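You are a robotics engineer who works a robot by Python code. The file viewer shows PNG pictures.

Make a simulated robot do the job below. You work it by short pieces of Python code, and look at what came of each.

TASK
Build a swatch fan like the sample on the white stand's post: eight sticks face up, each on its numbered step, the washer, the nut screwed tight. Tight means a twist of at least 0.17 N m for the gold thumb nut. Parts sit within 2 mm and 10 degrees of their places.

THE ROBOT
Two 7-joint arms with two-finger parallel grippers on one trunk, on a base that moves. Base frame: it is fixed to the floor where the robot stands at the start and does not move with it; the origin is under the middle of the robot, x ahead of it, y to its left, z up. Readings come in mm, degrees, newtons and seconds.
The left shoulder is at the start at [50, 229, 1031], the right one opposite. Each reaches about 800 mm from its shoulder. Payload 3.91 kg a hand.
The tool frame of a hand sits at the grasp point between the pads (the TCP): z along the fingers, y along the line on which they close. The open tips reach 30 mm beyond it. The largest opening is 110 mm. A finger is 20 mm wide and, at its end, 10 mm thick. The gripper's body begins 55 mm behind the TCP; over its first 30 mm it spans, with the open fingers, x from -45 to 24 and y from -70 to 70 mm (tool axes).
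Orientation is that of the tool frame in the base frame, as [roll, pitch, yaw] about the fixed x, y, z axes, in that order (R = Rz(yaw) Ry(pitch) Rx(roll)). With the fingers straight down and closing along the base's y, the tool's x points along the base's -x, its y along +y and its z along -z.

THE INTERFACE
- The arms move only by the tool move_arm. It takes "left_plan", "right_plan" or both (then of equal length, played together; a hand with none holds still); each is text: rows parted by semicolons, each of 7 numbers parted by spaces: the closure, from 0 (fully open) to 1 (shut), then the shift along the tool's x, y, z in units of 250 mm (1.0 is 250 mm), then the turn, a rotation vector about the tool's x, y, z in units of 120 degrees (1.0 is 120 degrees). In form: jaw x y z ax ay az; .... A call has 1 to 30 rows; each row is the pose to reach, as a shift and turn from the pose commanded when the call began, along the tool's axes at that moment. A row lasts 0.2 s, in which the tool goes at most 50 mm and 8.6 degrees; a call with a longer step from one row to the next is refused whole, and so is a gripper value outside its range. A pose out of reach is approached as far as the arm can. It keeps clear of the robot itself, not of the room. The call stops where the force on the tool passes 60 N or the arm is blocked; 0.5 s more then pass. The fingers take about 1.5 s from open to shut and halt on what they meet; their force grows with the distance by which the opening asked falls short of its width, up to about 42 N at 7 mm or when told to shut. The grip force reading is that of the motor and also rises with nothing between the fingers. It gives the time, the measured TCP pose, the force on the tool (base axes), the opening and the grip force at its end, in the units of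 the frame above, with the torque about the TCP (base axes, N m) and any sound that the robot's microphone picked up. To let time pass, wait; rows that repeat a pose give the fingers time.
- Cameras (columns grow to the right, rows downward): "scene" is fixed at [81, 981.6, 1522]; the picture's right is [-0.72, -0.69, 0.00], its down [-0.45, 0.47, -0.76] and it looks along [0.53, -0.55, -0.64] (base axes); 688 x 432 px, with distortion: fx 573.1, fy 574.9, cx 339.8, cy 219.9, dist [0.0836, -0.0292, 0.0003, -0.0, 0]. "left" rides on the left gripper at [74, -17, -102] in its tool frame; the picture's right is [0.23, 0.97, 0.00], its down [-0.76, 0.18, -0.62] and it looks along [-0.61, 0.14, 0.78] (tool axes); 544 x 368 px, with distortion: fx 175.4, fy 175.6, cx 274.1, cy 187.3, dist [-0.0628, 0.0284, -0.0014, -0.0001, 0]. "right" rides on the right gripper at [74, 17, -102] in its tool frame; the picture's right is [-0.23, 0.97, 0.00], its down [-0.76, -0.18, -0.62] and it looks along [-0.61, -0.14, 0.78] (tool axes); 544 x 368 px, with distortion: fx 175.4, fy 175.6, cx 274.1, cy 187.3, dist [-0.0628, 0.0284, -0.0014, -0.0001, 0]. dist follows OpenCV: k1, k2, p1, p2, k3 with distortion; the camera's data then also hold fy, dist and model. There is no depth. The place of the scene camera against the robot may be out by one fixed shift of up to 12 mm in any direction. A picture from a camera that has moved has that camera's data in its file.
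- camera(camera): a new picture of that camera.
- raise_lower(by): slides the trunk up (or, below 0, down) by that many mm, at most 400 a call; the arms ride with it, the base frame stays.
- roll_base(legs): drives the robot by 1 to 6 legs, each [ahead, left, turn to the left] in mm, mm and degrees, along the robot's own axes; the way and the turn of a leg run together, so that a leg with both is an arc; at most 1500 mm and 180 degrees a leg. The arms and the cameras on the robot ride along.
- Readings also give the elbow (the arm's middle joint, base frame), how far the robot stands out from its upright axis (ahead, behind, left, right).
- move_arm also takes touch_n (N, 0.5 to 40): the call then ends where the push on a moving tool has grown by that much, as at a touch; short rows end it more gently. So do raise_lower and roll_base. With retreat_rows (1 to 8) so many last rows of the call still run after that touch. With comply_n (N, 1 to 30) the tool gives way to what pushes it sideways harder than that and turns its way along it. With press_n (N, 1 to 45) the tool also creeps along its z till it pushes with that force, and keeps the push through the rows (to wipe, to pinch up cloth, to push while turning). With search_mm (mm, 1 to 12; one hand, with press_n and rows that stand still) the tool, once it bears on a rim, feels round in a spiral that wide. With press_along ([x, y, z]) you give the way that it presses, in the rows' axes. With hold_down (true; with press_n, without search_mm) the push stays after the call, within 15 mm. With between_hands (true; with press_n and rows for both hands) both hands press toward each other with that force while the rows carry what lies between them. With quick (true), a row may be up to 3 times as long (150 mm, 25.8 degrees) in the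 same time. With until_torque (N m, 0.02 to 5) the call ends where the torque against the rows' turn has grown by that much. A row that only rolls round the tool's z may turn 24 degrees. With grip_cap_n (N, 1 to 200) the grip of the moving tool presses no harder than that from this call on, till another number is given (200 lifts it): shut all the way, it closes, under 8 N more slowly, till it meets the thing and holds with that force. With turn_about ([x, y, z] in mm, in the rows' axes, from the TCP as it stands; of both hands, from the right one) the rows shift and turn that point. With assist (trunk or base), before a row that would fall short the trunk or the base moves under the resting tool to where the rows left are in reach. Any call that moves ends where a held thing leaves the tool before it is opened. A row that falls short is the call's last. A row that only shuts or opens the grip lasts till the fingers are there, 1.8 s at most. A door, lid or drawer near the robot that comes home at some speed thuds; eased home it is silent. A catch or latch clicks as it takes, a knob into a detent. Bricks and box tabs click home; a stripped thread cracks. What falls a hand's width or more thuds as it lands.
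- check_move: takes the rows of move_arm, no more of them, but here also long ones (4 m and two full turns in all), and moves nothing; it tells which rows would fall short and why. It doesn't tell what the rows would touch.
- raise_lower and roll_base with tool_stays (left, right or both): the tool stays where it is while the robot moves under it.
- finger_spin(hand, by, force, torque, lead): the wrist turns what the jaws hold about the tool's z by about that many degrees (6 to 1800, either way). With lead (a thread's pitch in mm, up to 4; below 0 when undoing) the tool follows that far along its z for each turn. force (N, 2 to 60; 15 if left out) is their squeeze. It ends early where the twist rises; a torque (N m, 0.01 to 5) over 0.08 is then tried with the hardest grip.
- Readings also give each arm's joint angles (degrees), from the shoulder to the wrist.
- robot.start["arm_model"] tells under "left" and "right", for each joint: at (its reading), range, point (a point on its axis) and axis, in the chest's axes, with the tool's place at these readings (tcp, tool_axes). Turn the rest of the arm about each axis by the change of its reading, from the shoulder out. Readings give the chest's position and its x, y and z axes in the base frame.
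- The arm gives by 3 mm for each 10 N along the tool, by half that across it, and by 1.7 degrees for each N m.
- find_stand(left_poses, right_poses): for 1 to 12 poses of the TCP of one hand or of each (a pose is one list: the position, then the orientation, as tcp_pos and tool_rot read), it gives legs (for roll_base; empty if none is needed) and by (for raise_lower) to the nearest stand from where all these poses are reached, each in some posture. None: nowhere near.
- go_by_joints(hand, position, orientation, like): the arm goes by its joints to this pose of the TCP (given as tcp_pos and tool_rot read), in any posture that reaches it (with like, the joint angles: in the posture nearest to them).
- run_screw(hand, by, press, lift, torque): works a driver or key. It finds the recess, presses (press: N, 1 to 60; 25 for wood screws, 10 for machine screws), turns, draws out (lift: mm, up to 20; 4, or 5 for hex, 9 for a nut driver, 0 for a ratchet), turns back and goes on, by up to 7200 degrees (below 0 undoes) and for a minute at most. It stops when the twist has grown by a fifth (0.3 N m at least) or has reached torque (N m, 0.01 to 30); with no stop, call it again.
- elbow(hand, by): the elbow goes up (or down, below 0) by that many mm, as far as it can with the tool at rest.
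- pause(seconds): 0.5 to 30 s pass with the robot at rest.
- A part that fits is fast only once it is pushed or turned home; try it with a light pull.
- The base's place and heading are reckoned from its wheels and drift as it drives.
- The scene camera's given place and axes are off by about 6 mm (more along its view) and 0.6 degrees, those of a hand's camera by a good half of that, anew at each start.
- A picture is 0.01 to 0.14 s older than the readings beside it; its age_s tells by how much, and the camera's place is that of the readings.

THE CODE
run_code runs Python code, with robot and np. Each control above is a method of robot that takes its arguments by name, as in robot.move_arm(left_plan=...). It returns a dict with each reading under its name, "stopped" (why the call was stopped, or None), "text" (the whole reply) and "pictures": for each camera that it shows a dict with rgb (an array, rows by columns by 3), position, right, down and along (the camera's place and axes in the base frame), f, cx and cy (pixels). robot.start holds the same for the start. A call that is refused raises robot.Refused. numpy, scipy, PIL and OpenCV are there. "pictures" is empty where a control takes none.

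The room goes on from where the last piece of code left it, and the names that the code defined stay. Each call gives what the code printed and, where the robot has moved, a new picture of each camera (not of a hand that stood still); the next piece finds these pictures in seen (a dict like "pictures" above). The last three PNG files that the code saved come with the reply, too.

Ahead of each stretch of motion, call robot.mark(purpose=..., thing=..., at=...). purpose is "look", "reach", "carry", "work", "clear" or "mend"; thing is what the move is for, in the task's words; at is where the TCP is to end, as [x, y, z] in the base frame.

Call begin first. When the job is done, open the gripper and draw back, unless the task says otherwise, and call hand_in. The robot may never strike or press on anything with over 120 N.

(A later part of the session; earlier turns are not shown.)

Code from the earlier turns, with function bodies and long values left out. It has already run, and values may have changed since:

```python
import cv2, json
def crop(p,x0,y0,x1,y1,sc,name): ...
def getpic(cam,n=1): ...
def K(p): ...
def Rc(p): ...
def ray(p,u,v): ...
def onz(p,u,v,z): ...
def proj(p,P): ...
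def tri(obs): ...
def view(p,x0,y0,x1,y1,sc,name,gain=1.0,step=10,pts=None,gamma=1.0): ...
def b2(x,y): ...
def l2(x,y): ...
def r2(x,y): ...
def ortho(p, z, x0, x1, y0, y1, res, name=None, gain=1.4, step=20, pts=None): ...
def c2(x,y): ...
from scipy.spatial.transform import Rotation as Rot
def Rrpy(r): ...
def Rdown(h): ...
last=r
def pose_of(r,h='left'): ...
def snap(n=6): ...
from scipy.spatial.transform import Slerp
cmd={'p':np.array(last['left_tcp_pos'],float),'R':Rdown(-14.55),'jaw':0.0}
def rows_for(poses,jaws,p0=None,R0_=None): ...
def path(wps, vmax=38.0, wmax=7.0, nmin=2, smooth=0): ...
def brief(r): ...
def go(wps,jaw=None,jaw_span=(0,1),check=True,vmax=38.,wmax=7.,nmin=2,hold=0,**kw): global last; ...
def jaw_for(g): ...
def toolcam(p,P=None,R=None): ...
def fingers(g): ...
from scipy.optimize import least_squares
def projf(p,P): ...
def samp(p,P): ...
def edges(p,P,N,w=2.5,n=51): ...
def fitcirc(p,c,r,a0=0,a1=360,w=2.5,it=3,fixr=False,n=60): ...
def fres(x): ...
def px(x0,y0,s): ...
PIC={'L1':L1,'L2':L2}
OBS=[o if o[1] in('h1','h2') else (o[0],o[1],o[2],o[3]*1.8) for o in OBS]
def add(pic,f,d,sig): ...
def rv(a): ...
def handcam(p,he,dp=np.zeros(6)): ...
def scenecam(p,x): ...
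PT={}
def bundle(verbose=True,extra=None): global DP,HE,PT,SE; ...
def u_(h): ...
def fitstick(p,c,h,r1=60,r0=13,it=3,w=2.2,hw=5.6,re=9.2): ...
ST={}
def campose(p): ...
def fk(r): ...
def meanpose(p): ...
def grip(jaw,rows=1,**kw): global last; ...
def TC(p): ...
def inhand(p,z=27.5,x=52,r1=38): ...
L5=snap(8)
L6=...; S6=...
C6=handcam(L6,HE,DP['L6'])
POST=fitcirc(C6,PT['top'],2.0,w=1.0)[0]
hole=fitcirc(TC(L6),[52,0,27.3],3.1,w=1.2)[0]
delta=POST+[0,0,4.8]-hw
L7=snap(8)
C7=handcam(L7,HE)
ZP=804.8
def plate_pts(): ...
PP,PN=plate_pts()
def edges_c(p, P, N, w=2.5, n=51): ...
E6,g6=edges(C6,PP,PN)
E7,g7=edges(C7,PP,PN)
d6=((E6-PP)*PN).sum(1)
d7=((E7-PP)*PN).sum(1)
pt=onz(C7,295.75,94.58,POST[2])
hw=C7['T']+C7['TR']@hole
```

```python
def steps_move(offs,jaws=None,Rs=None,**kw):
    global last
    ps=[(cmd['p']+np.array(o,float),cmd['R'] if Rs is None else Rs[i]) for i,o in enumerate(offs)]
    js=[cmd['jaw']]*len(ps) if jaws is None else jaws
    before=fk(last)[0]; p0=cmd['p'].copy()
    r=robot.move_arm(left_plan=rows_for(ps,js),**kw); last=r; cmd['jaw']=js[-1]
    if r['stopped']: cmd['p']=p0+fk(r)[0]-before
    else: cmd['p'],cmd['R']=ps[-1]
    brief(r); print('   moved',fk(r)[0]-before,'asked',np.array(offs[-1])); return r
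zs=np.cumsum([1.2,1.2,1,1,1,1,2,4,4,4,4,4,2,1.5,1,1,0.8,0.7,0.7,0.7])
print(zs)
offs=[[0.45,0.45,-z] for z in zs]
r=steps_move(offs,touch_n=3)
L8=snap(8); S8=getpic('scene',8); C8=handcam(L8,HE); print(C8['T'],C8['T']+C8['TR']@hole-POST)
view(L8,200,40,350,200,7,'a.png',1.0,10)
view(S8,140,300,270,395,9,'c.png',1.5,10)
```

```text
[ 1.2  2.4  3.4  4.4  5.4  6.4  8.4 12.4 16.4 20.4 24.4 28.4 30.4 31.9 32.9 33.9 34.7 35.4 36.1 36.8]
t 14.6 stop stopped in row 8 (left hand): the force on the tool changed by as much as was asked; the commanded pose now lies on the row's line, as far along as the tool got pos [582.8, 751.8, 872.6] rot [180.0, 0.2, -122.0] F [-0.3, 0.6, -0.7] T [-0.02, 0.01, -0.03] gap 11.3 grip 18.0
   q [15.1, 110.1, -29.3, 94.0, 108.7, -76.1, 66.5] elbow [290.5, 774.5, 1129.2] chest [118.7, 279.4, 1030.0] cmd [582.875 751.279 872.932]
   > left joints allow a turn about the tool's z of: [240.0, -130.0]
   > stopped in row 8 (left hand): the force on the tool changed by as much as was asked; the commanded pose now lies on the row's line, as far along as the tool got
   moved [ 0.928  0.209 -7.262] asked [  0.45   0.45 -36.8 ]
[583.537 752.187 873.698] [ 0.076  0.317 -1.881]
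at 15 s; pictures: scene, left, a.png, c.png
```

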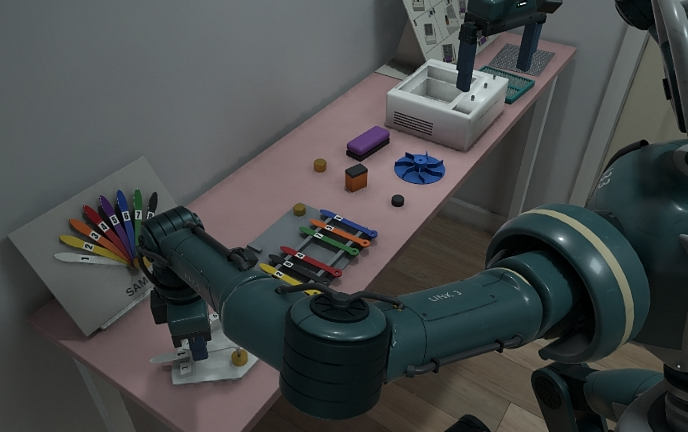

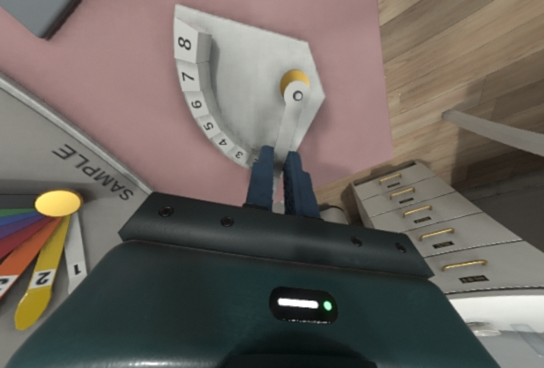

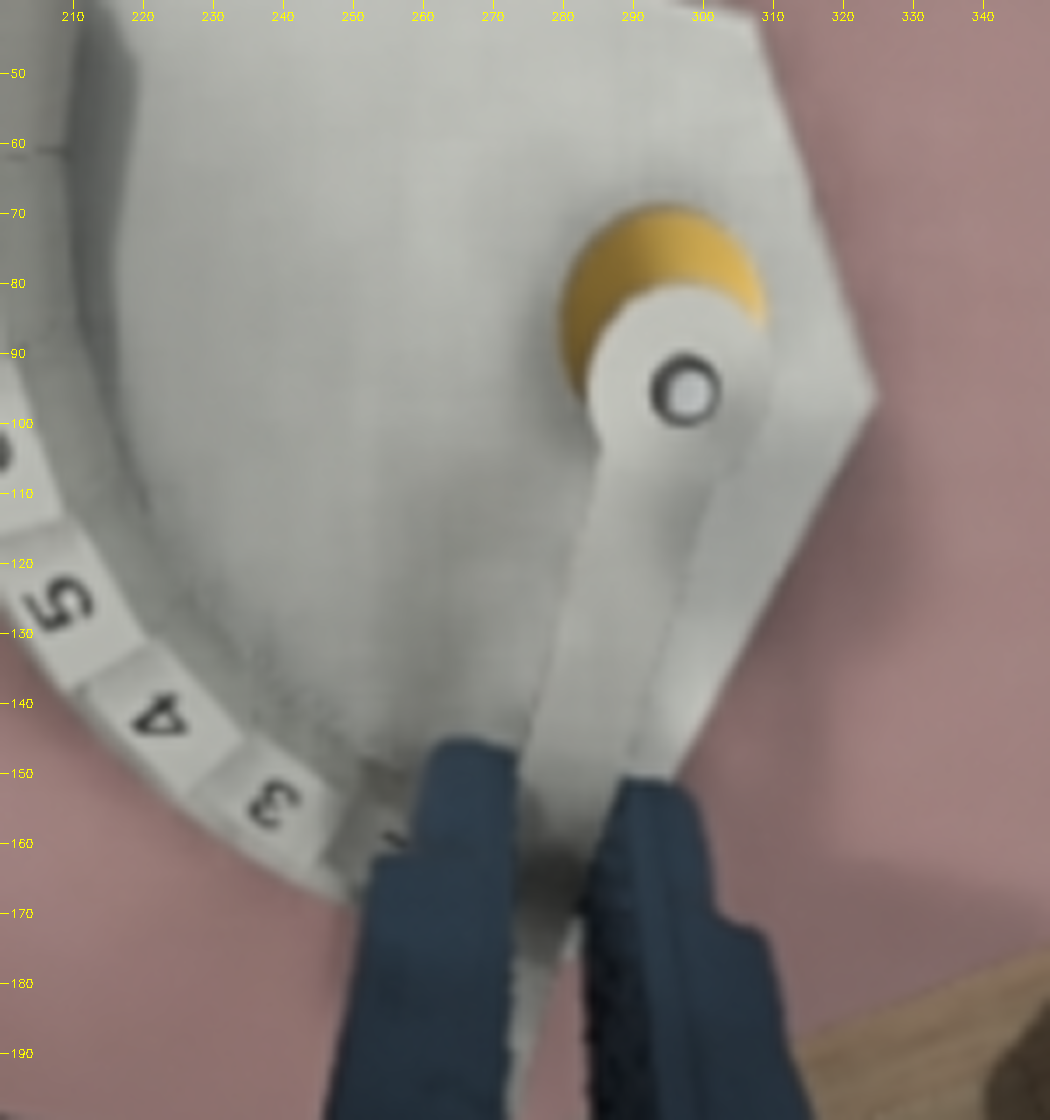

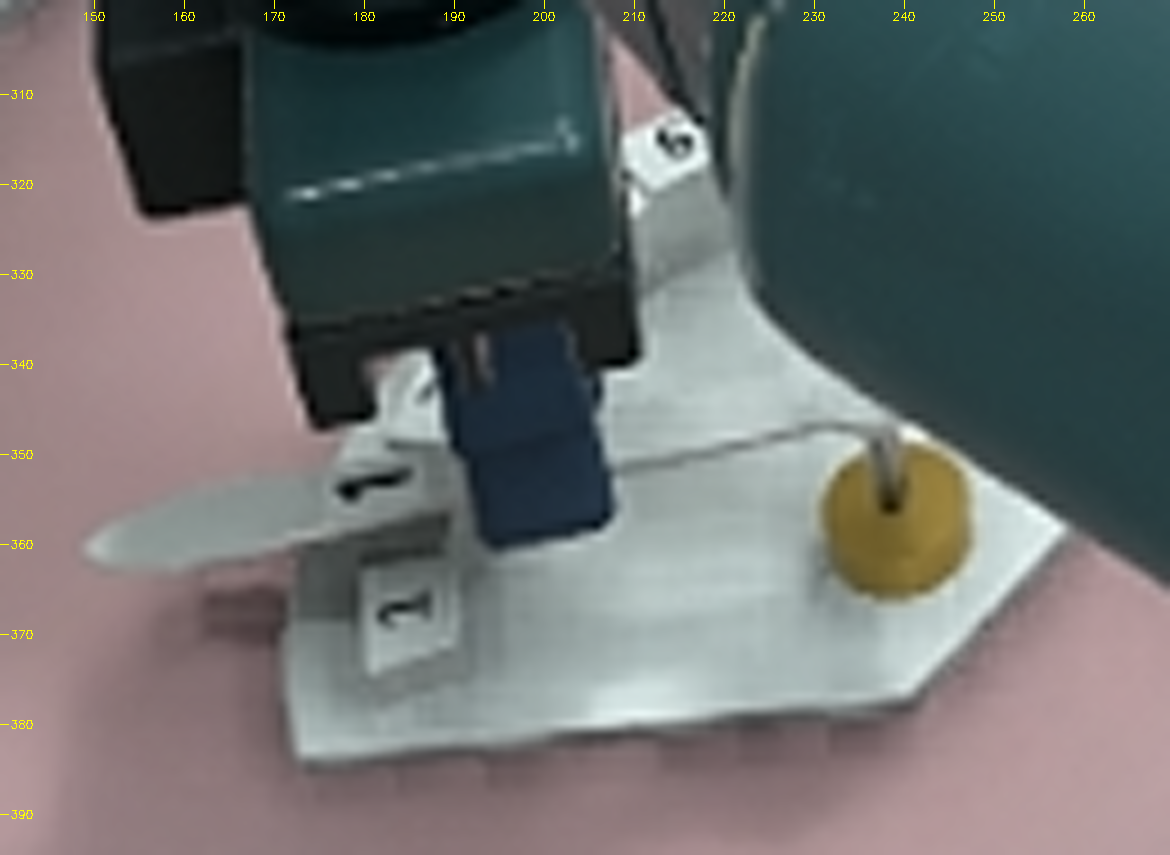

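```python
ok6=(np.abs(d6)<0.7)&(g6>25); PPr=PP.copy()
def track(p,w=2.5,verbose=True):
    # hand pose against the stand's outline
    dp=np.zeros(6)
    for it in range(3):
        C=handcam(p,HE,dp); uv=projf(C,PPr)
        vis=(uv[:,1]>4)&(uv[:,0]>4)&(uv[:,0]<540)&(uv[:,1]<186+(uv[:,0]-150)*0.165)
        E,g=edges(C,PPr,PN,w if it==0 else 1.5); uvE=projf(C,E)
        cin=samp(C,PPr-2.5*PN*SG[:,None]); cout=samp(C,PPr+2.5*PN*SG[:,None])
        good=vis&(g>15)&(cout[:,0]>cout[:,1]*1.12)&(cout[:,2]>cout[:,0]*0.62)&(np.abs(cin[:,0]-cin[:,1])<12)&(np.abs(cin[:,2]-cin[:,1])<20)&(cin[:,1]>cout[:,1])
        D=np.array([Rc(C).T@ray(C,*q) for q in uvE[good]])
        def f(x):
            C_=handcam(p,HE,x); d=D@Rc(C_).T; X=C_['position']+d*((ZP-C_['position'][2])/d[:,2])[:,None]
            return np.r_[((X-PPr[good])*PN[good]).sum(1)/0.35,x[:2]/1.0,x[2]/0.4,x[3:5]/0.04,x[5]/0.2]
        s=least_squares(f,dp,loss='soft_l1'); dp=s.x
    if verbose: print('track',dp,good.sum(),np.std(s.fun[:-6])*0.35)
    return handcam(p,HE,dp)
cen=np.r_[POST[:2],ZP]+40*u_(9); SG=np.sign(((PP-cen)*PN).sum(1))
for p in (L6,L7,L8):
    C=track(p); print(C['T'],C['T']+C['TR']@hole-POST)
print(fitcirc(TC(L7),hole,9,-90,10,w=1.5,fixr=True),fitcirc(TC(L8),hole,9,-90,10,w=1.5,fixr=True))
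view(L8,270,68,325,122,18,'a.png',1.0,10)
def sdiff(A,B,x0,y0,x1,y1):
    a=A['f32'][y0:y1,x0:x1].mean(2);b=B['f32'][y0:y1,x0:x1].mean(2)
    W=np.eye(2,3,dtype=np.float32); cc,W=cv2.findTransformECC(a,b,W,cv2.MOTION_TRANSLATION,(3,100,1e-6),None,1); return cc,W[:,2]
print(sdiff(S6,S8,165,374,200,392),sdiff(S6,S8,228,358,255,385))
```

```text
track [-0.195 -0.118  0.115 -0.016  0.008  0.368] 152 0.18388926915532888
[598.737 739.209 887.954] [ 15.69  -13.003  12.507]
track [ 0.248  0.868 -0.073 -0.009 -0.002  0.361] 152 0.32284982647086025
[582.89  751.553 880.6  ] [-0.207 -0.508  4.962]
track [ 0.645 -0.269  0.534 -0.005 -0.007  0.328] 150 0.3754366762353785
[584.182 751.917 874.233] [ 0.977 -0.113 -1.346]
(array([52.147, -0.088, 27.3  ]), 9, np.float64(0.049435557177748425)) (array([52.132,  0.046, 27.3  ]), 9, np.float64(0.08651998685855666))
(0.9698923634299196, array([0.061, 0.007], dtype=float32)) (0.964458058885914, array([ 0.108, -0.053], dtype=float32))
at 15 s; pictures: a.png
```

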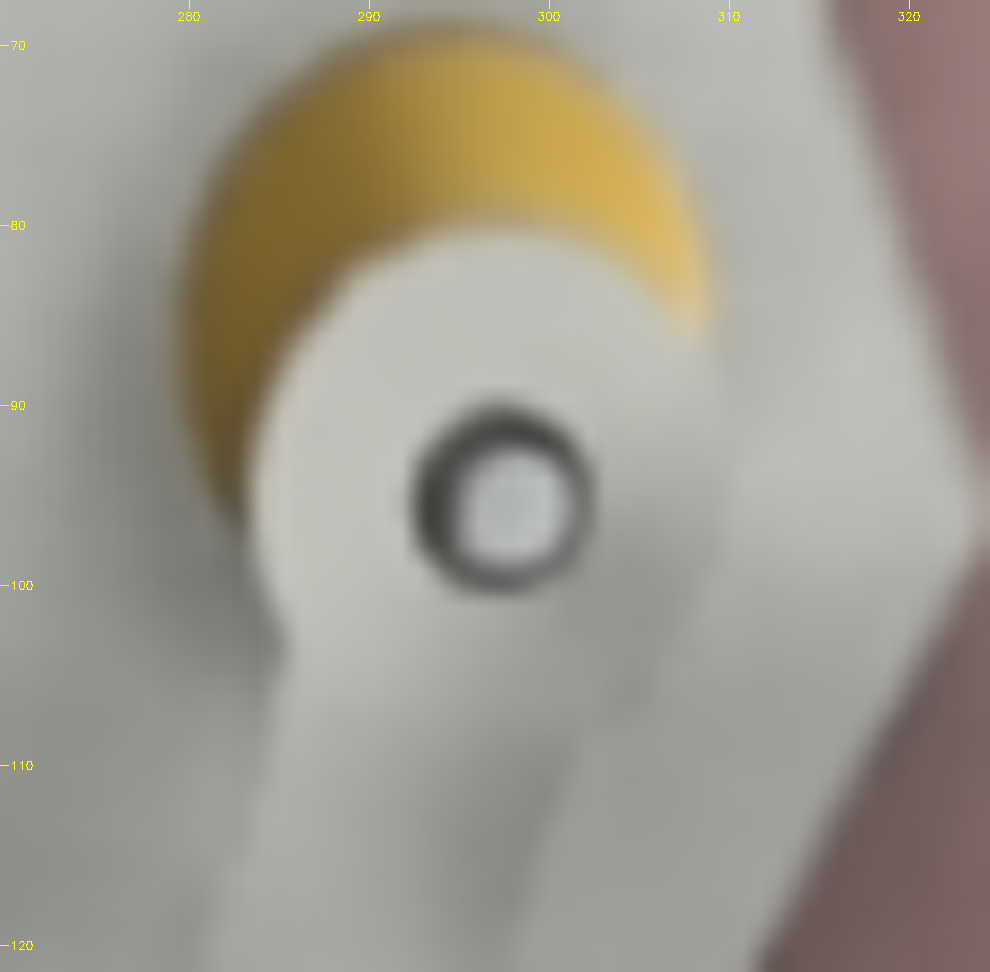

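```python
zs=np.cumsum([1,1.5,2,3,4,4,4,3,2,1.5,1,1,0.8,0.7,0.7,0.7])
offs=[[-0.4,0.15,-z] for z in zs]
r=steps_move(offs,touch_n=4.5)
L9=snap(8); S9=getpic('scene',8); C9=track(L9); print(C9['T'],C9['T']+C9['TR']@hole-POST)
view(L9,200,40,350,200,7,'a.png',1.0,10)
view(S9,140,300,270,395,9,'c.png',1.5,10)
```

```text
t 18.6 stop stopped in row 16 (left hand): the force on the tool changed by as much as was asked; the commanded pose now lies on the row's line, as far along as the tool got pos [582.3, 752.3, 844.9] rot [180.0, 0.2, -122.0] F [-0.1, -0.3, -0.4] T [-0.07, 0.01, 0.01] gap 11.3 grip 17.8
   q [14.6, 108.2, -32.0, 94.5, 106.8, -72.7, 67.2] elbow [295.4, 778.6, 1118.2] chest [118.7, 279.3, 1030.0] cmd [581.897 751.38  844.782]
   > left joints allow a turn about the tool's z of: [240.0, -130.0]
   > stopped in row 16 (left hand): the force on the tool changed by as much as was asked; the commanded pose now lies on the row's line, as far along as the tool got
   moved [ -0.978   0.101 -28.15 ] asked [ -0.4    0.15 -30.9 ]
track [ 0.466 -0.228 -0.623  1.095 -0.007 -0.139] 131 0.4595081718271166
[583.201 751.683 845.   ] [ -0.355   0.407 -31.412]
at 19 s; pictures: scene, left, a.png, c.png
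```

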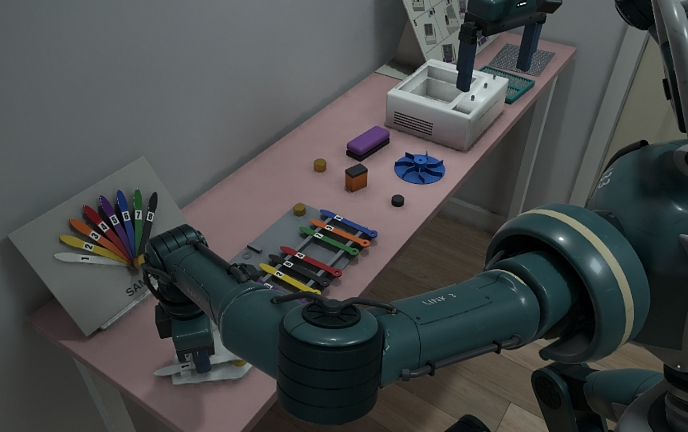

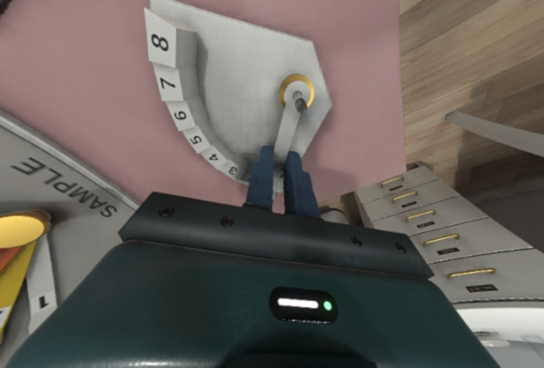

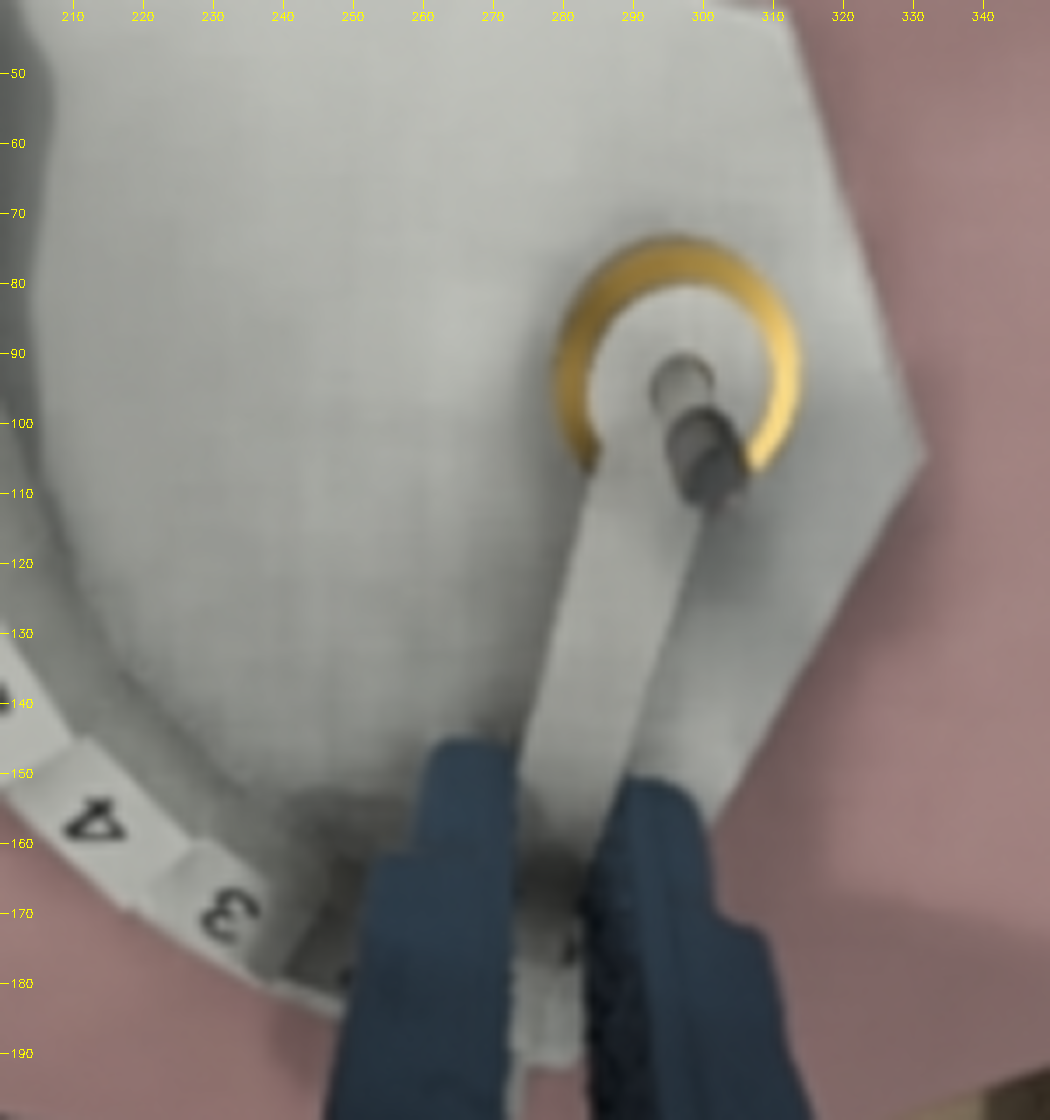

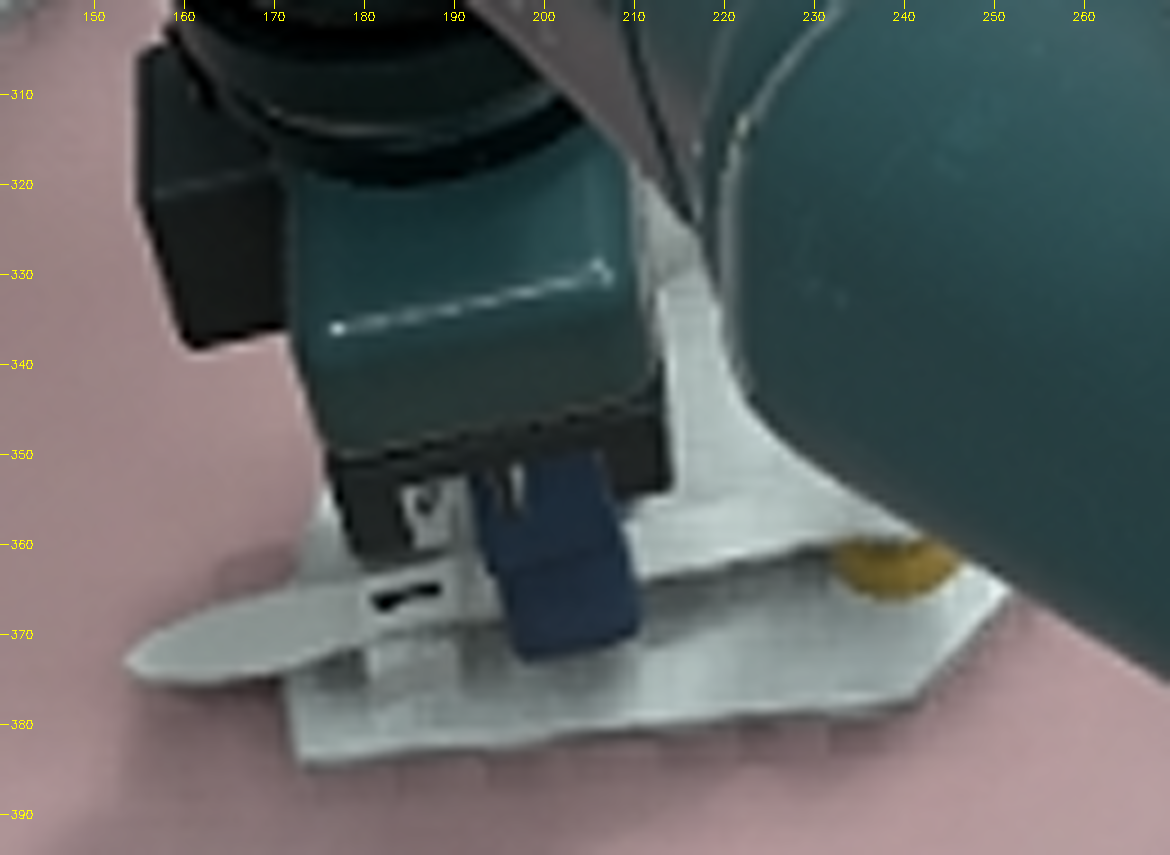

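```python
GAP=20.5
def gpose(k,z=846.4):
    c,h=ST[k]; G=c+52*u_(h); G[2]=z; return G,h
def release_and_reach(kprev,k):
    robot.mark(purpose='clear',thing='stick %d'%kprev,at=(cmd['p']+[0,0,20]).tolist())
    grip(jaw_for(GAP))
    G,h=gpose(k)
    robot.mark(purpose='reach',thing='stick %d'%k,at=G.tolist())
    p0=cmd['p'].copy(); Hh=G+[-1.2,-0.2,0]; Hh[2]=855
    R0_=cmd['R']; R1_=Rdown(h-0.15); sl=Slerp([0,1],Rot.from_matrix([R0_,R1_]))
    a=p0+0.12*(Hh-p0); a[2]=max(888,p0[2]+28); b=p0+0.85*(Hh-p0); b[2]=886
    wps=[(p0+[0,0,16],R0_),(a,sl(0.08).as_matrix()),(b,sl(0.95).as_matrix()),(Hh+[0,0,10],R1_),(Hh,R1_)]
    c=go(wps,check='only')
    assert 'every row' in c['text']
    return go(wps,check=False,vmax=32,hold=1)
r=release_and_reach(1,2)
def look_pick(k):
    p=snap(6); C=handcam(p,HE); print('T',C['T'])
    out={}
    for j in REM:
        c0=ST[j][0].copy(); c0[2]=818.8
        o=fitstick(C,c0,ST[j][1],r1=44); out[j]=o; print(j,o[0],o[0]-c0,np.array(o[1:]),round(ST[j][1],2))
    G,h=gpose(k); c=out[k][0]; ortho(C,818.8,c[0]-25,c[0]+125,c[1]-70,c[1]+90,0.18,'a.png',1.3,10)
    return p,C,out
REM=[2,3,4,5,6,7,8]
Lp,Cp,out=look_pick(2)
Sx=getpic('scene',6); view(Sx,140,280,290,395,8,'c.png',1.5,10)
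```

```text
t 19.2 stop None pos [582.3, 752.3, 845.0] rot [180.0, 0.2, -122.0] F [0.0, -0.3, -0.1] T [0.02, 0.0, -0.03] gap 20.0 grip 0.1
   q [14.6, 108.2, -32.0, 94.5, 106.8, -72.7, 67.2] elbow [295.4, 778.6, 1118.2] chest [118.7, 279.4, 1030.0] cmd [581.897 751.38  844.782]
   > left_mean force: [-0.09, -0.05, 0.35]
   > right_mean force: [-0.25, 0.07, -0.03]
   > left joints allow a turn about the tool's z of: [240.0, -130.0]
check: every row is in reach
t 22.1 stop None pos [611.5, 554.0, 855.6] rot [180.0, 0.1, -172.1] F [-0.7, -0.2, -0.1] T [0.0, -0.01, 0.02] gap 20.0 grip 0.0
   q [-32.1, 118.5, 19.0, 107.9, 109.1, -68.1, 49.2] elbow [389.9, 729.7, 1150.9] chest [118.7, 279.4, 1030.3] cmd [608.784 553.359 855.   ]
   > left joints allow a turn about the tool's z of: [220.0, -140.0]
T [611.647 553.436 855.542]
2 [557.645 546.647 818.8  ] [-0.835  0.251  0.   ] [7.601 9.107 6.06  0.051] 7.92
3 [578.85  398.361 818.8  ] [-1.237 -0.069  0.   ] [10.87   9.111  5.976  0.131] 10.63
4 [564.987 487.101 818.8  ] [-0.865  0.628  0.   ] [10.439  9.01   6.036  0.077] 10.47
5 [551.262 575.608 818.8  ] [-0.722  0.721  0.   ] [11.253  9.427  6.115  0.137] 11.37
code11:7: RuntimeWarning: divide by zero encountered in divide
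  E,g=edges(p,c+re*N,N,w); wt=np.clip(g/np.median(g),0,1)
code11:7: RuntimeWarning: invalid value encountered in divide
  E,g=edges(p,c+re*N,N,w); wt=np.clip(g/np.median(g),0,1)
Traceback (most recent call last):
  File "code23", line 27, in <module>
    Lp,Cp,out=look_pick(2)
              ~~~~~~~~~^^^
  File "code23", line 23, in look_pick
    o=fitstick(C,c0,ST[j][1],r1=44); out[j]=o; print(j,o[0],o[0]-c0,np.array(o[1:]),round(ST[j][1],2))
  File "code11", line 14, in fitstick
    s=least_squares(f,[c[0],c[1],h,re,hw],loss='soft_l1',f_scale=0.15)
ValueError: Residuals are not finite in the initial point.
at 22 s; pictures: scene, left
```

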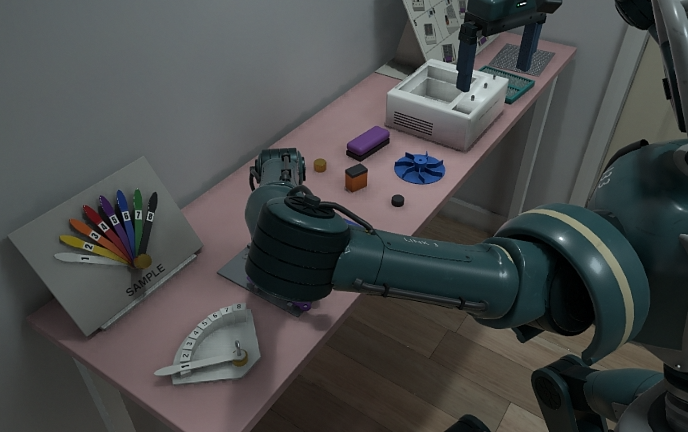

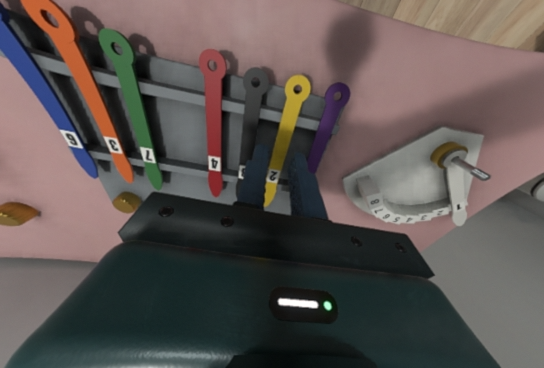

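```python
def look_pick(k):
    p=snap(6); C=handcam(p,HE); print('T',C['T'])
    out={}
    for j in REM:
        c0=ST[j][0].copy(); uv=projf(C,c0)
        if not(25<uv[0]<520 and uv[1]>25): continue
        o=fitstick(C,c0,ST[j][1],r1=44); out[j]=o; print(j,o[0],o[0]-c0,np.array(o[1:]),round(ST[j][1],2))
    c=out[k][0]; ortho(C,819,c[0]-25,c[0]+125,c[1]-70,c[1]+90,0.18,'a.png',1.3,10)
    return p,C,out
def descend_grip(k,C,out,z=846.5,close=True):
    c,h=out[k][:2]; G=c+52*u_(h); G[2]=z; d=G-C['T']; print('delta',d)
    assert np.hypot(*d[:2])<5 and -14<d[2]<-4
    go([(cmd['p']+d,cmd['R'])],check=False,vmax=6,hold=1)
    p=snap(6); C2=handcam(p,HE); o=inhand(p); print('T',C2['T'],o[0],np.array(o[1:]))
    if close and abs(C2['T'][2]-z)<0.9 and abs(o[0][1])<1.6:
        grip(1.0,grip_cap_n=20); p=snap(6); o=inhand(p); print(o[0],np.array(o[1:]))
    view(p,235,65,345,215,6,'b.png',1.3,10,None,0.8)
    return p,o
Lp,Cp,out=look_pick(2)
Sx=getpic('scene',6); view(Sx,140,280,290,395,8,'c.png',1.5,10)
Lg,og=descend_grip(2,Cp,out)
```

```text
T [611.647 553.436 855.542]
2 [557.607 546.598 819.061] [-0.873  0.202  0.   ] [7.62  9.086 6.05  0.054] 7.92
4 [564.91  487.153 819.041] [-0.942  0.68   0.   ] [10.455  8.972  6.023  0.074] 10.47
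5 [551.253 575.523 819.037] [-0.732  0.636  0.   ] [11.211  9.416  6.104  0.131] 11.37
7 [578.048 428.635 819.046] [-0.923  0.175  0.   ] [9.752 9.073 5.912 0.145] 9.29
8 [564.15  517.387 819.045] [-1.204  1.023  0.   ] [9.139 9.072 5.99  0.095] 9.73
delta [-2.499  0.057 -9.042]
t 22.9 stop None pos [607.9, 554.5, 845.0] rot [180.0, 0.1, -172.1] F [-0.2, 0.5, -0.1] T [0.03, 0.01, -0.04] gap 20.0 grip 0.1
   q [-32.7, 118.1, 18.4, 108.8, 108.0, -66.9, 50.0] elbow [389.2, 725.4, 1148.8] chest [118.7, 279.4, 1030.3] cmd [606.285 553.416 845.958]
   > left joints allow a turn about the tool's z of: [220.0, -140.0]
T [607.43  553.622 845.985] [50.581 -0.81  27.5  ] [180.343   9.129   6.086   0.058]
t 23.9 stop None pos [607.9, 554.4, 845.0] rot [180.0, 0.1, -172.1] F [-0.6, 0.2, 0.3] T [0.01, -0.03, 0.03] gap 11.1 grip 17.5
   q [-32.8, 118.1, 18.4, 108.8, 108.0, -66.9, 50.0] elbow [389.2, 725.4, 1148.8] chest [118.7, 279.4, 1030.3] cmd [606.285 553.416 845.958]
   > left_mean force: [0.03, -0.02, 0.18]
   > right_mean force: [-0.08, 0.23, 0.06]
   > left joints allow a turn about the tool's z of: [220.0, -140.0]
[50.284  0.207 27.5  ] [180.326   9.178   6.061   0.064]
at 24 s; pictures: scene, left, a.png, c.png, b.png
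```

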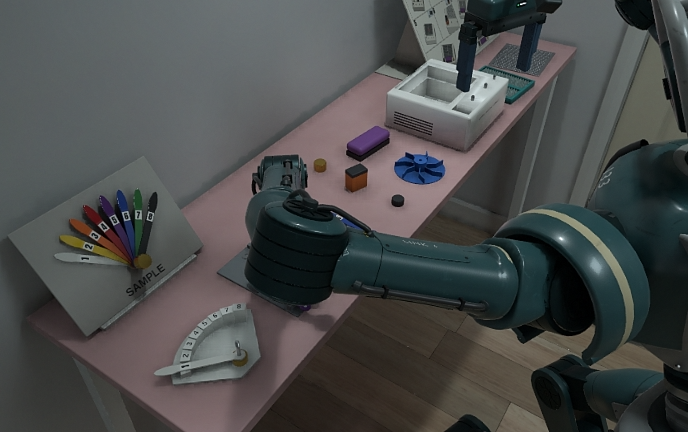

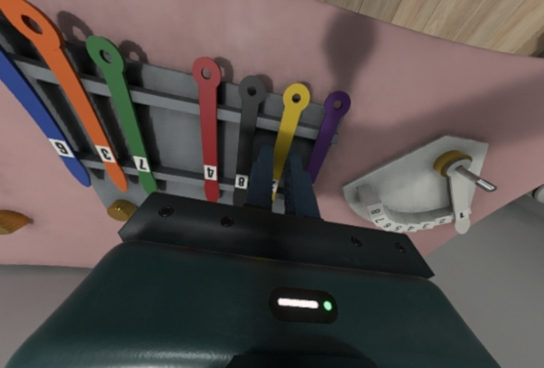

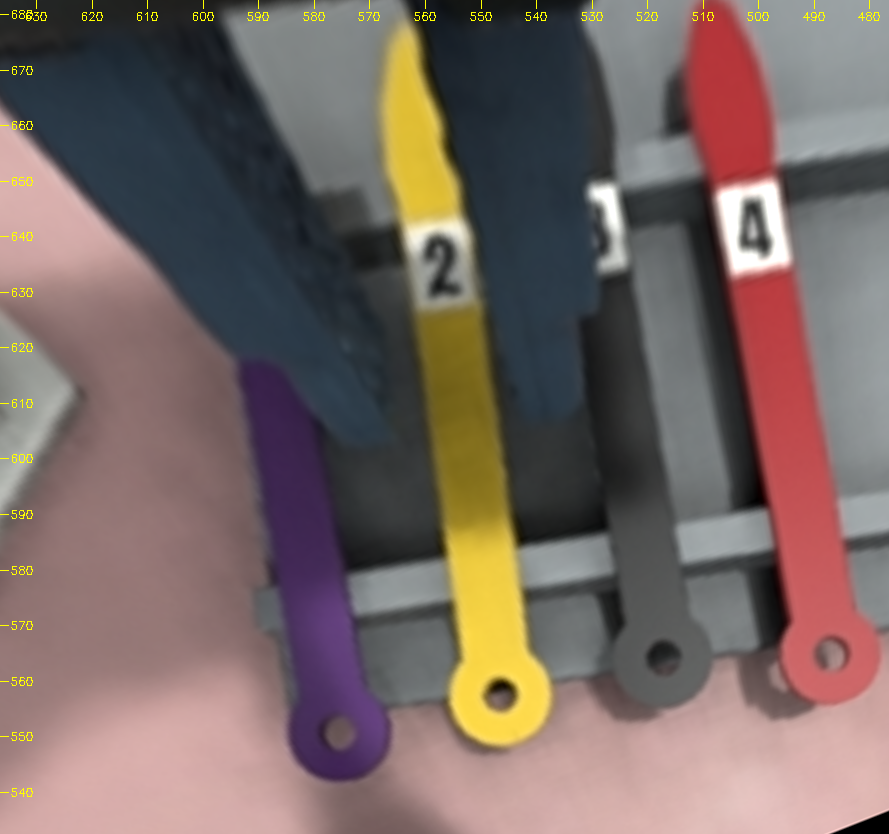

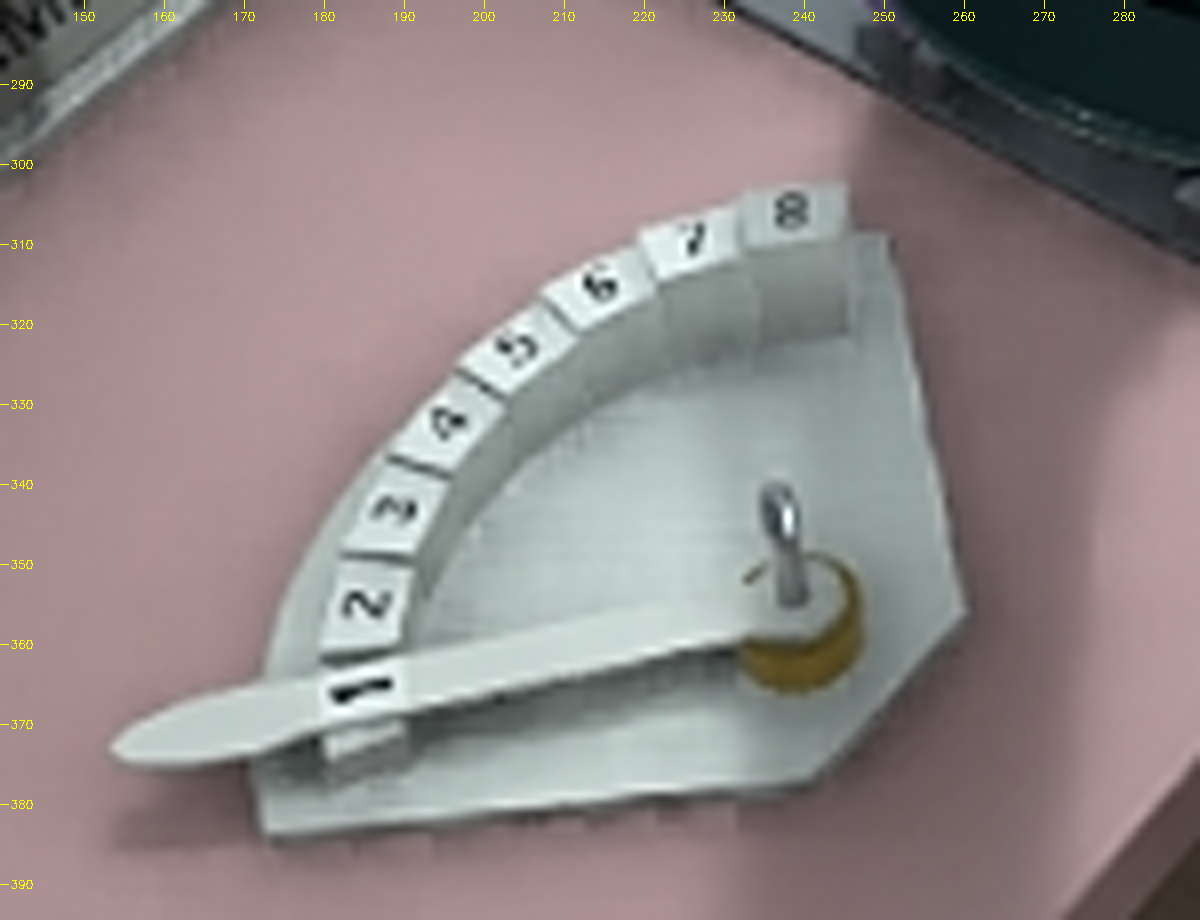

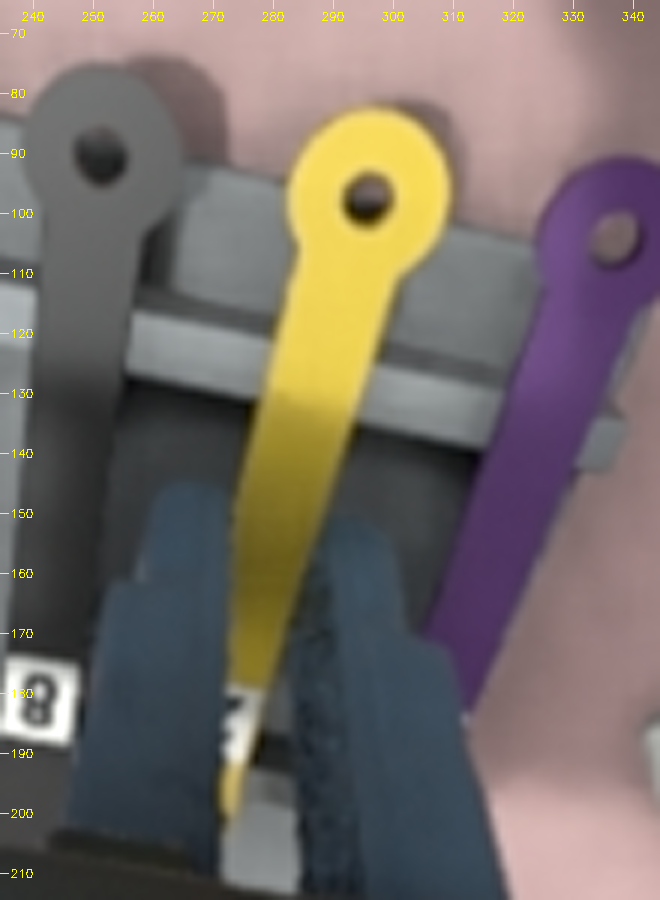

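```python
def plate_obs(p,C,w=2.0):
    uv=projf(C,PPr)
    vis=(uv[:,1]>6)&(uv[:,0]>6)&(uv[:,0]<538)&(uv[:,1]<186+(uv[:,0]-150)*0.165)
    E,g=edges(C,PPr,PN,w); uvE=projf(C,E)
    cin=samp(C,PPr-2.5*PN*SG[:,None]); cout=samp(C,PPr+2.5*PN*SG[:,None])
    good=vis&(g>15)&(cout[:,0]>cout[:,1]*1.12)&(cout[:,2]>cout[:,0]*0.62)&(np.abs(cin[:,0]-cin[:,1])<12)&(np.abs(cin[:,2]-cin[:,1])<20)&(cin[:,1]>cout[:,1])
    # hide arc points behind the steps
    o=C['position']
    for i in np.where(good)[0]:
        d=PPr[i,:2]-POST[:2]; a=np.degrees(np.arctan2(d[1],d[0]))
        if np.hypot(*d)>70:
            zt=816.3+2.8*np.clip(np.ceil((58-a)/14),0,7); X=o+(PPr[i]-o)*(zt-o[2])/(ZP-o[2])
            e=X[:2]-POST[:2]; ae=np.degrees(np.arctan2(e[1],e[0]))
            if 68<np.hypot(*e)<88.5 and -49.5<ae<67: good[i]=False
    return good,np.array([Rc(C).T@ray(C,*q) for q in uvE[good]])
SEG=[]
for j,(a,b) in enumerate(('AB','BC','CD')): SEG+=[j]*len(np.arange(4,np.linalg.norm((PT[b]-PT[a])[:2])-3,2.0))
SEG=np.array(SEG+[3]*(len(PP)-len(SEG)))
SS=np.zeros(len(PP))
for j in range(4): SS[SEG==j]=np.linspace(-1,1,(SEG==j).sum())
def shape(x):
    o=np.zeros(len(PP))
    for j in range(4): o[SEG==j]=x[2*j]+x[2*j+1]*SS[SEG==j]
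    o[SEG==3]+=x[8]*SS[SEG==3]**2; return o
pics=[L6,L7,L8,L9]; PO=[plate_obs(p,handcam(p,HE),2.5) for p in pics]
tops=[projf(C6,POST),(295.75,94.58),px(270,68,18)(513,508),None]
uvcol=projf(handcam(L9,HE),fitcirc(handcam(L9,HE),np.r_[POST[:2],816.3],12,58+50,58+310)[0])
def f(x):
    R=[x[:9]/1.0,[x[9]/1.0],x[10:12]/0.5,[x[12]/0.7],x[13:16]/0.1]; zp=ZP+x[9]; o=shape(x); he=HE.copy(); he[3:]+=x[13:16]; P=POST+x[10:13]
    for i,p in enumerate(pics):
        dp=x[16+6*i:22+6*i]; C=handcam(p,he,dp); good,D=PO[i]; d=D@Rc(C).T; X=C['position']+d*((zp-C['position'][2])/d[:,2])[:,None]
        e=(((X-PP[good])*PN[good]).sum(1)-o[good])/0.3; R+=[e/(1+e*e/4)**0.25,dp[:3]/0.45,dp[3:]/0.04]
        if tops[i] is not None: R.append((projf(C,P)-tops[i])/0.2)
        else: R.append((projf(C,np.r_[P[:2],816.3])-uvcol)/0.3)
    return np.concatenate(R)
s=least_squares(f,np.zeros(40)); print(s.x[:16],s.x[16:].reshape(4,6),np.std(s.fun))
PPr=PP+shape(s.x)[:,None]*PN; ZP+=s.x[9]; PPr[:,2]=ZP; POST=POST+s.x[10:13]; HE[3:]+=s.x[13:16]
def track(p,verbose=True):
    dp=np.zeros(6)
    for it in range(3):
        good,D=plate_obs(p,handcam(p,HE,dp),2.8 if it==0 else 1.5)
        def f(x):
            C_=handcam(p,HE,x); d=D@Rc(C_).T; X=C_['position']+d*((ZP-C_['position'][2])/d[:,2])[:,None]
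            e=((X-PPr[good])*PN[good]).sum(1)/0.35
            return np.r_[e/(1+e*e)**0.25,x[:2]/0.8,x[2]/0.4,x[3:5]/0.04,x[5]/0.08]
        s=least_squares(f,dp); dp=s.x
    if verbose: print('track',dp,np.bincount(SEG[good],minlength=4),round(np.std(s.fun[:-6])*0.35,2))
    return handcam(p,HE,dp)
hole=fitcirc(TC(L6),[52,0,27.3],3.1,w=1.2)[0]
for p in pics:
    C=track(p); print(C['T'],C['T']+C['TR']@hole-POST)
print(POST,ZP)
```

```text
[ 0.051 -0.021  0.222  0.124  0.282  0.34  -0.57   0.441  0.37   0.493 -0.073 -0.158  0.83  -0.011 -0.05  -0.006] [[-0.437 -0.27   0.067 -0.018  0.013 -0.005]
 [ 0.091  0.679 -0.107  0.015 -0.001  0.011]
 [ 0.33  -0.406 -0.156  0.012 -0.006  0.01 ]
 [ 0.321  0.144  0.133 -0.003 -0.005 -0.013]] 0.5130495773551184
track [-0.46  -0.289  0.038 -0.004  0.002  0.004] [36 19 45 47] 0.13
[598.471 739.037 887.877] [ 15.255 -12.721  11.589]
track [ 0.122  0.729 -0.14   0.003 -0.001  0.004] [29 19 45  9] 0.14
[582.764 751.414 880.533] [-0.5   -0.196  4.057]
track [ 0.442 -0.411  0.244 -0.001 -0.005 -0.003] [28 19 43  3] 0.13
[583.979 751.776 873.942] [ 0.627  0.18  -2.469]
track [ 0.344  0.122  0.121  0.001 -0.001 -0.006] [23 19 35  0] 0.13
[583.079 752.033 845.744] [ -0.27    0.432 -30.66 ]
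[555.545 707.719 848.877] 805.2934905900646
at 24 s; pictures: none, as the robot has not moved
```

```python
HD={k:58.0-14*(k-1) for k in range(1,9)}
COFF=np.array([1.0,0.4,0.4])
RT=rv([0,0,0])
def realR(Rcmd): return Rcmd@DRT
DRT=Rdown(HD[1]-0.1).T@C7['TR']; print(np.degrees(Rot.from_matrix(DRT).as_rotvec()))
def go2(wps,tail,**kw):
    # flowing path, then slow last rows
    global last
    ps=path(wps,kw.pop('vmax',34),kw.pop('wmax',7.)); pe,Re=ps[-1]
    ps+=[(pe+np.array(t,float),Re) for t in tail]
    n=len(ps); j0=cmd['jaw']; j1=kw.pop('jaw',j0); sp=kw.pop('jaw_span',(0.2,0.6))
    js=[j0+(j1-j0)*np.clip(((i+1)/n-sp[0])/(sp[1]-sp[0]),0,1) for i in range(n)]
    plan=rows_for(ps,js); c=robot.check_move(left_plan=plan); print(c['text'][:300]); assert 'every row' in c['text']
    r=robot.move_arm(left_plan=plan,**kw); last=r; cmd['jaw']=j1
    if r['stopped']: cmd['p'],cmd['R']=pose_of(r)
    else: cmd['p'],cmd['R']=ps[-1]
    brief(r); return r
def carry(k,hole):
    R1_=Rdown(HD[k]-0.3); T=POST+[0,0,5]-realR(R1_)@hole
    robot.mark(purpose='carry',thing='stick %d'%k,at=[T[0],T[1],846+2.9*(k-1)+2])
    W=T-COFF+[0,0,7]; p0=cmd['p'].copy(); R0_=cmd['R']; sl=Slerp([0,1],Rot.from_matrix([R0_,R1_]))
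    a=p0+0.12*(W-p0); a[2]=886; b=p0+0.85*(W-p0); b[2]=896
    return go2([(p0+[0,0,18],R0_),(a,sl(0.08).as_matrix()),(b,sl(0.92).as_matrix()),(W,R1_)],[[0,0,-3.5],[0,0,-5.5],[0,0,-7],[0,0,-7]])
def look_post(k,zh):
    p=snap(8); C=track(p); o=inhand(p,zh,og[0][0]); hc=fitcirc(TC(p),o[0],3.1,w=1.0)
    hw=C['T']+C['TR']@o[0]; print('inhand',o[0],np.array(o[1:]),'hole',hc,'\n T',C['T'],'hole-post',hw-POST)
    a=np.radians(np.arange(0,360,30)); ring=POST+2.0*np.stack([np.cos(a),np.sin(a),0*a],-1)
    view(p,270,68,325,122,16,'a.png',1.1,10,projf(C,ring))
    return p,C,o[0],hw
zh=26.9; og=inhand(Lg,zh,50.3); print(og)
r=carry(2,og[0])
Lh,Ch,hole,hw=look_post(2,zh)
```

```text
[ 0.02  -0.326 -0.13 ]
(array([50.275,  0.146, 26.9  ]), np.float64(180.31024540071357), np.float64(9.137853405826366), np.float64(6.036292706388661), np.float64(0.062085525490755605))
every row is in reach
t 26.5 stop None pos [592.4, 741.9, 879.7] rot [179.8, 0.0, -136.3] F [0.7, 1.2, -0.9] T [0.01, -0.02, 0.01] gap 11.1 grip 18.1
   q [17.8, 104.9, -25.4, 93.3, 103.8, -82.6, 55.1] elbow [294.1, 782.1, 1104.2] chest [118.7, 279.4, 1030.3] cmd [590.797 741.931 880.663]
   > left joints allow a turn about the tool's z of: [220.0, -120.0]
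track [ 0.59   0.207  0.131  0.002 -0.002  0.024] [40 19 45  0] 0.15
inhand [50.532 -0.158 26.9  ] [179.805   9.096   6.003   0.105] hole (array([51.079, -0.378, 26.9  ]), np.float64(2.5417100399338253), np.float64(0.33356721287941327)) 
 T [592.397 742.542 879.788] hole-post [ 0.391 -0.164  4.01 ]
at 27 s; pictures: scene, left, a.png
```

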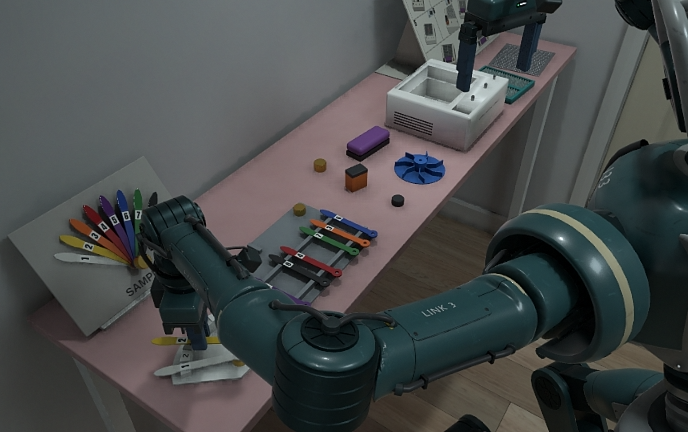

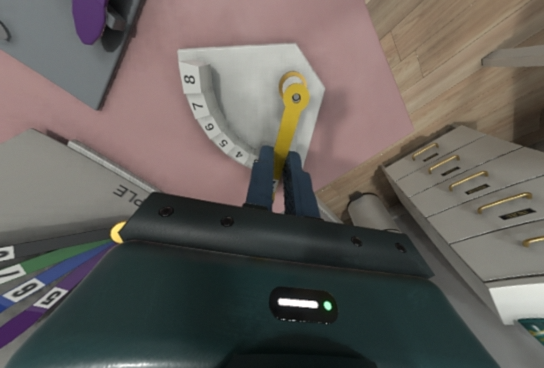

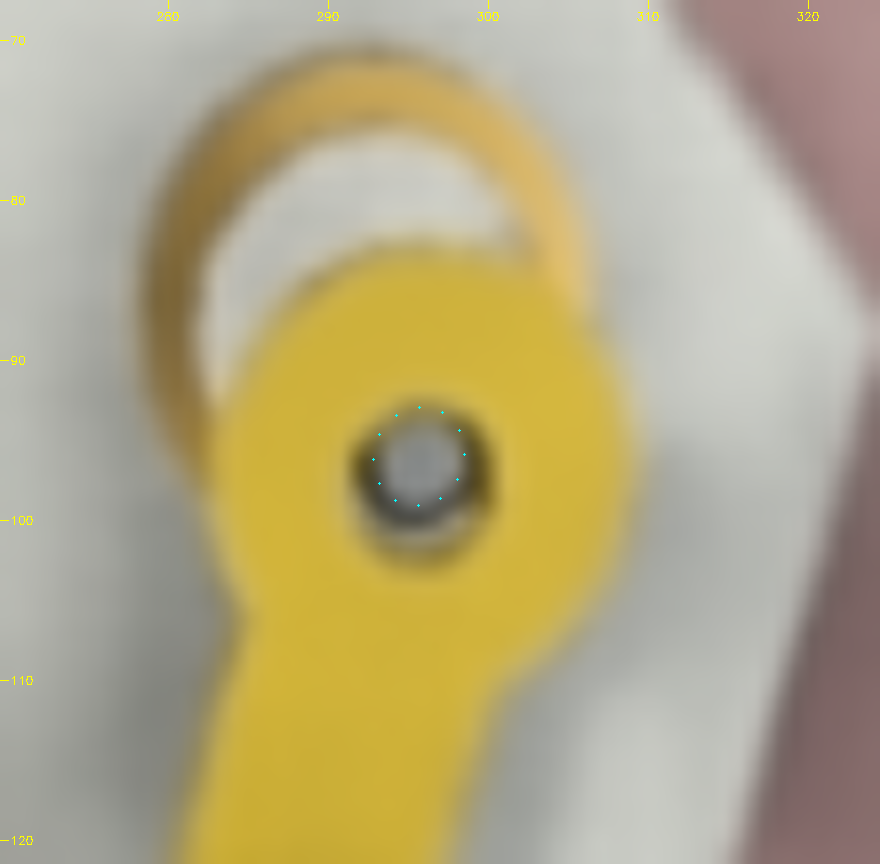

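```python
zs=np.cumsum([1.2,1.2,1.2,1.3,1.5,2,3,4,4,4,2.5,1.5,1,0.8,0.7,0.6,0.6,0.6,0.6])
print(zs)
offs=[[-0.25,0,-z] for z in zs]
r=steps_move(offs,touch_n=4.5)
def look_down():
    p=snap(6); C=track(p); print('T',C['T'],'hole-post',C['T']+C['TR']@hole-POST)
    view(p,200,40,350,200,6,'b.png',1.1,10); return p,C
Ld,Cd=look_down()
```

```text
[ 1.2  2.4  3.6  4.9  6.4  8.4 11.4 15.4 19.4 23.4 25.9 27.4 28.4 29.2 29.9 30.5 31.1 31.7 32.3]
t 30.6 stop None pos [592.9, 742.8, 849.3] rot [179.9, 0.0, -136.2] F [-0.9, 0.3, 0.0] T [0.03, -0.01, 0.02] gap 11.1 grip 18.5
   q [17.3, 103.3, -28.8, 93.6, 102.2, -78.5, 55.4] elbow [298.8, 782.5, 1095.6] chest [118.6, 279.3, 1030.3] cmd [590.547 741.931 848.363]
   > left joints allow a turn about the tool's z of: [220.0, -120.0]
   moved [  0.507   0.544 -30.19 ] asked [ -0.25   0.   -32.3 ]
track [ 0.082  0.125  0.392  0.003  0.001 -0.034] [34 19 45  0] 0.14
T [592.419 743.02  849.457] hole-post [  0.466   0.256 -26.319]
at 31 s; pictures: scene, left, b.png
```

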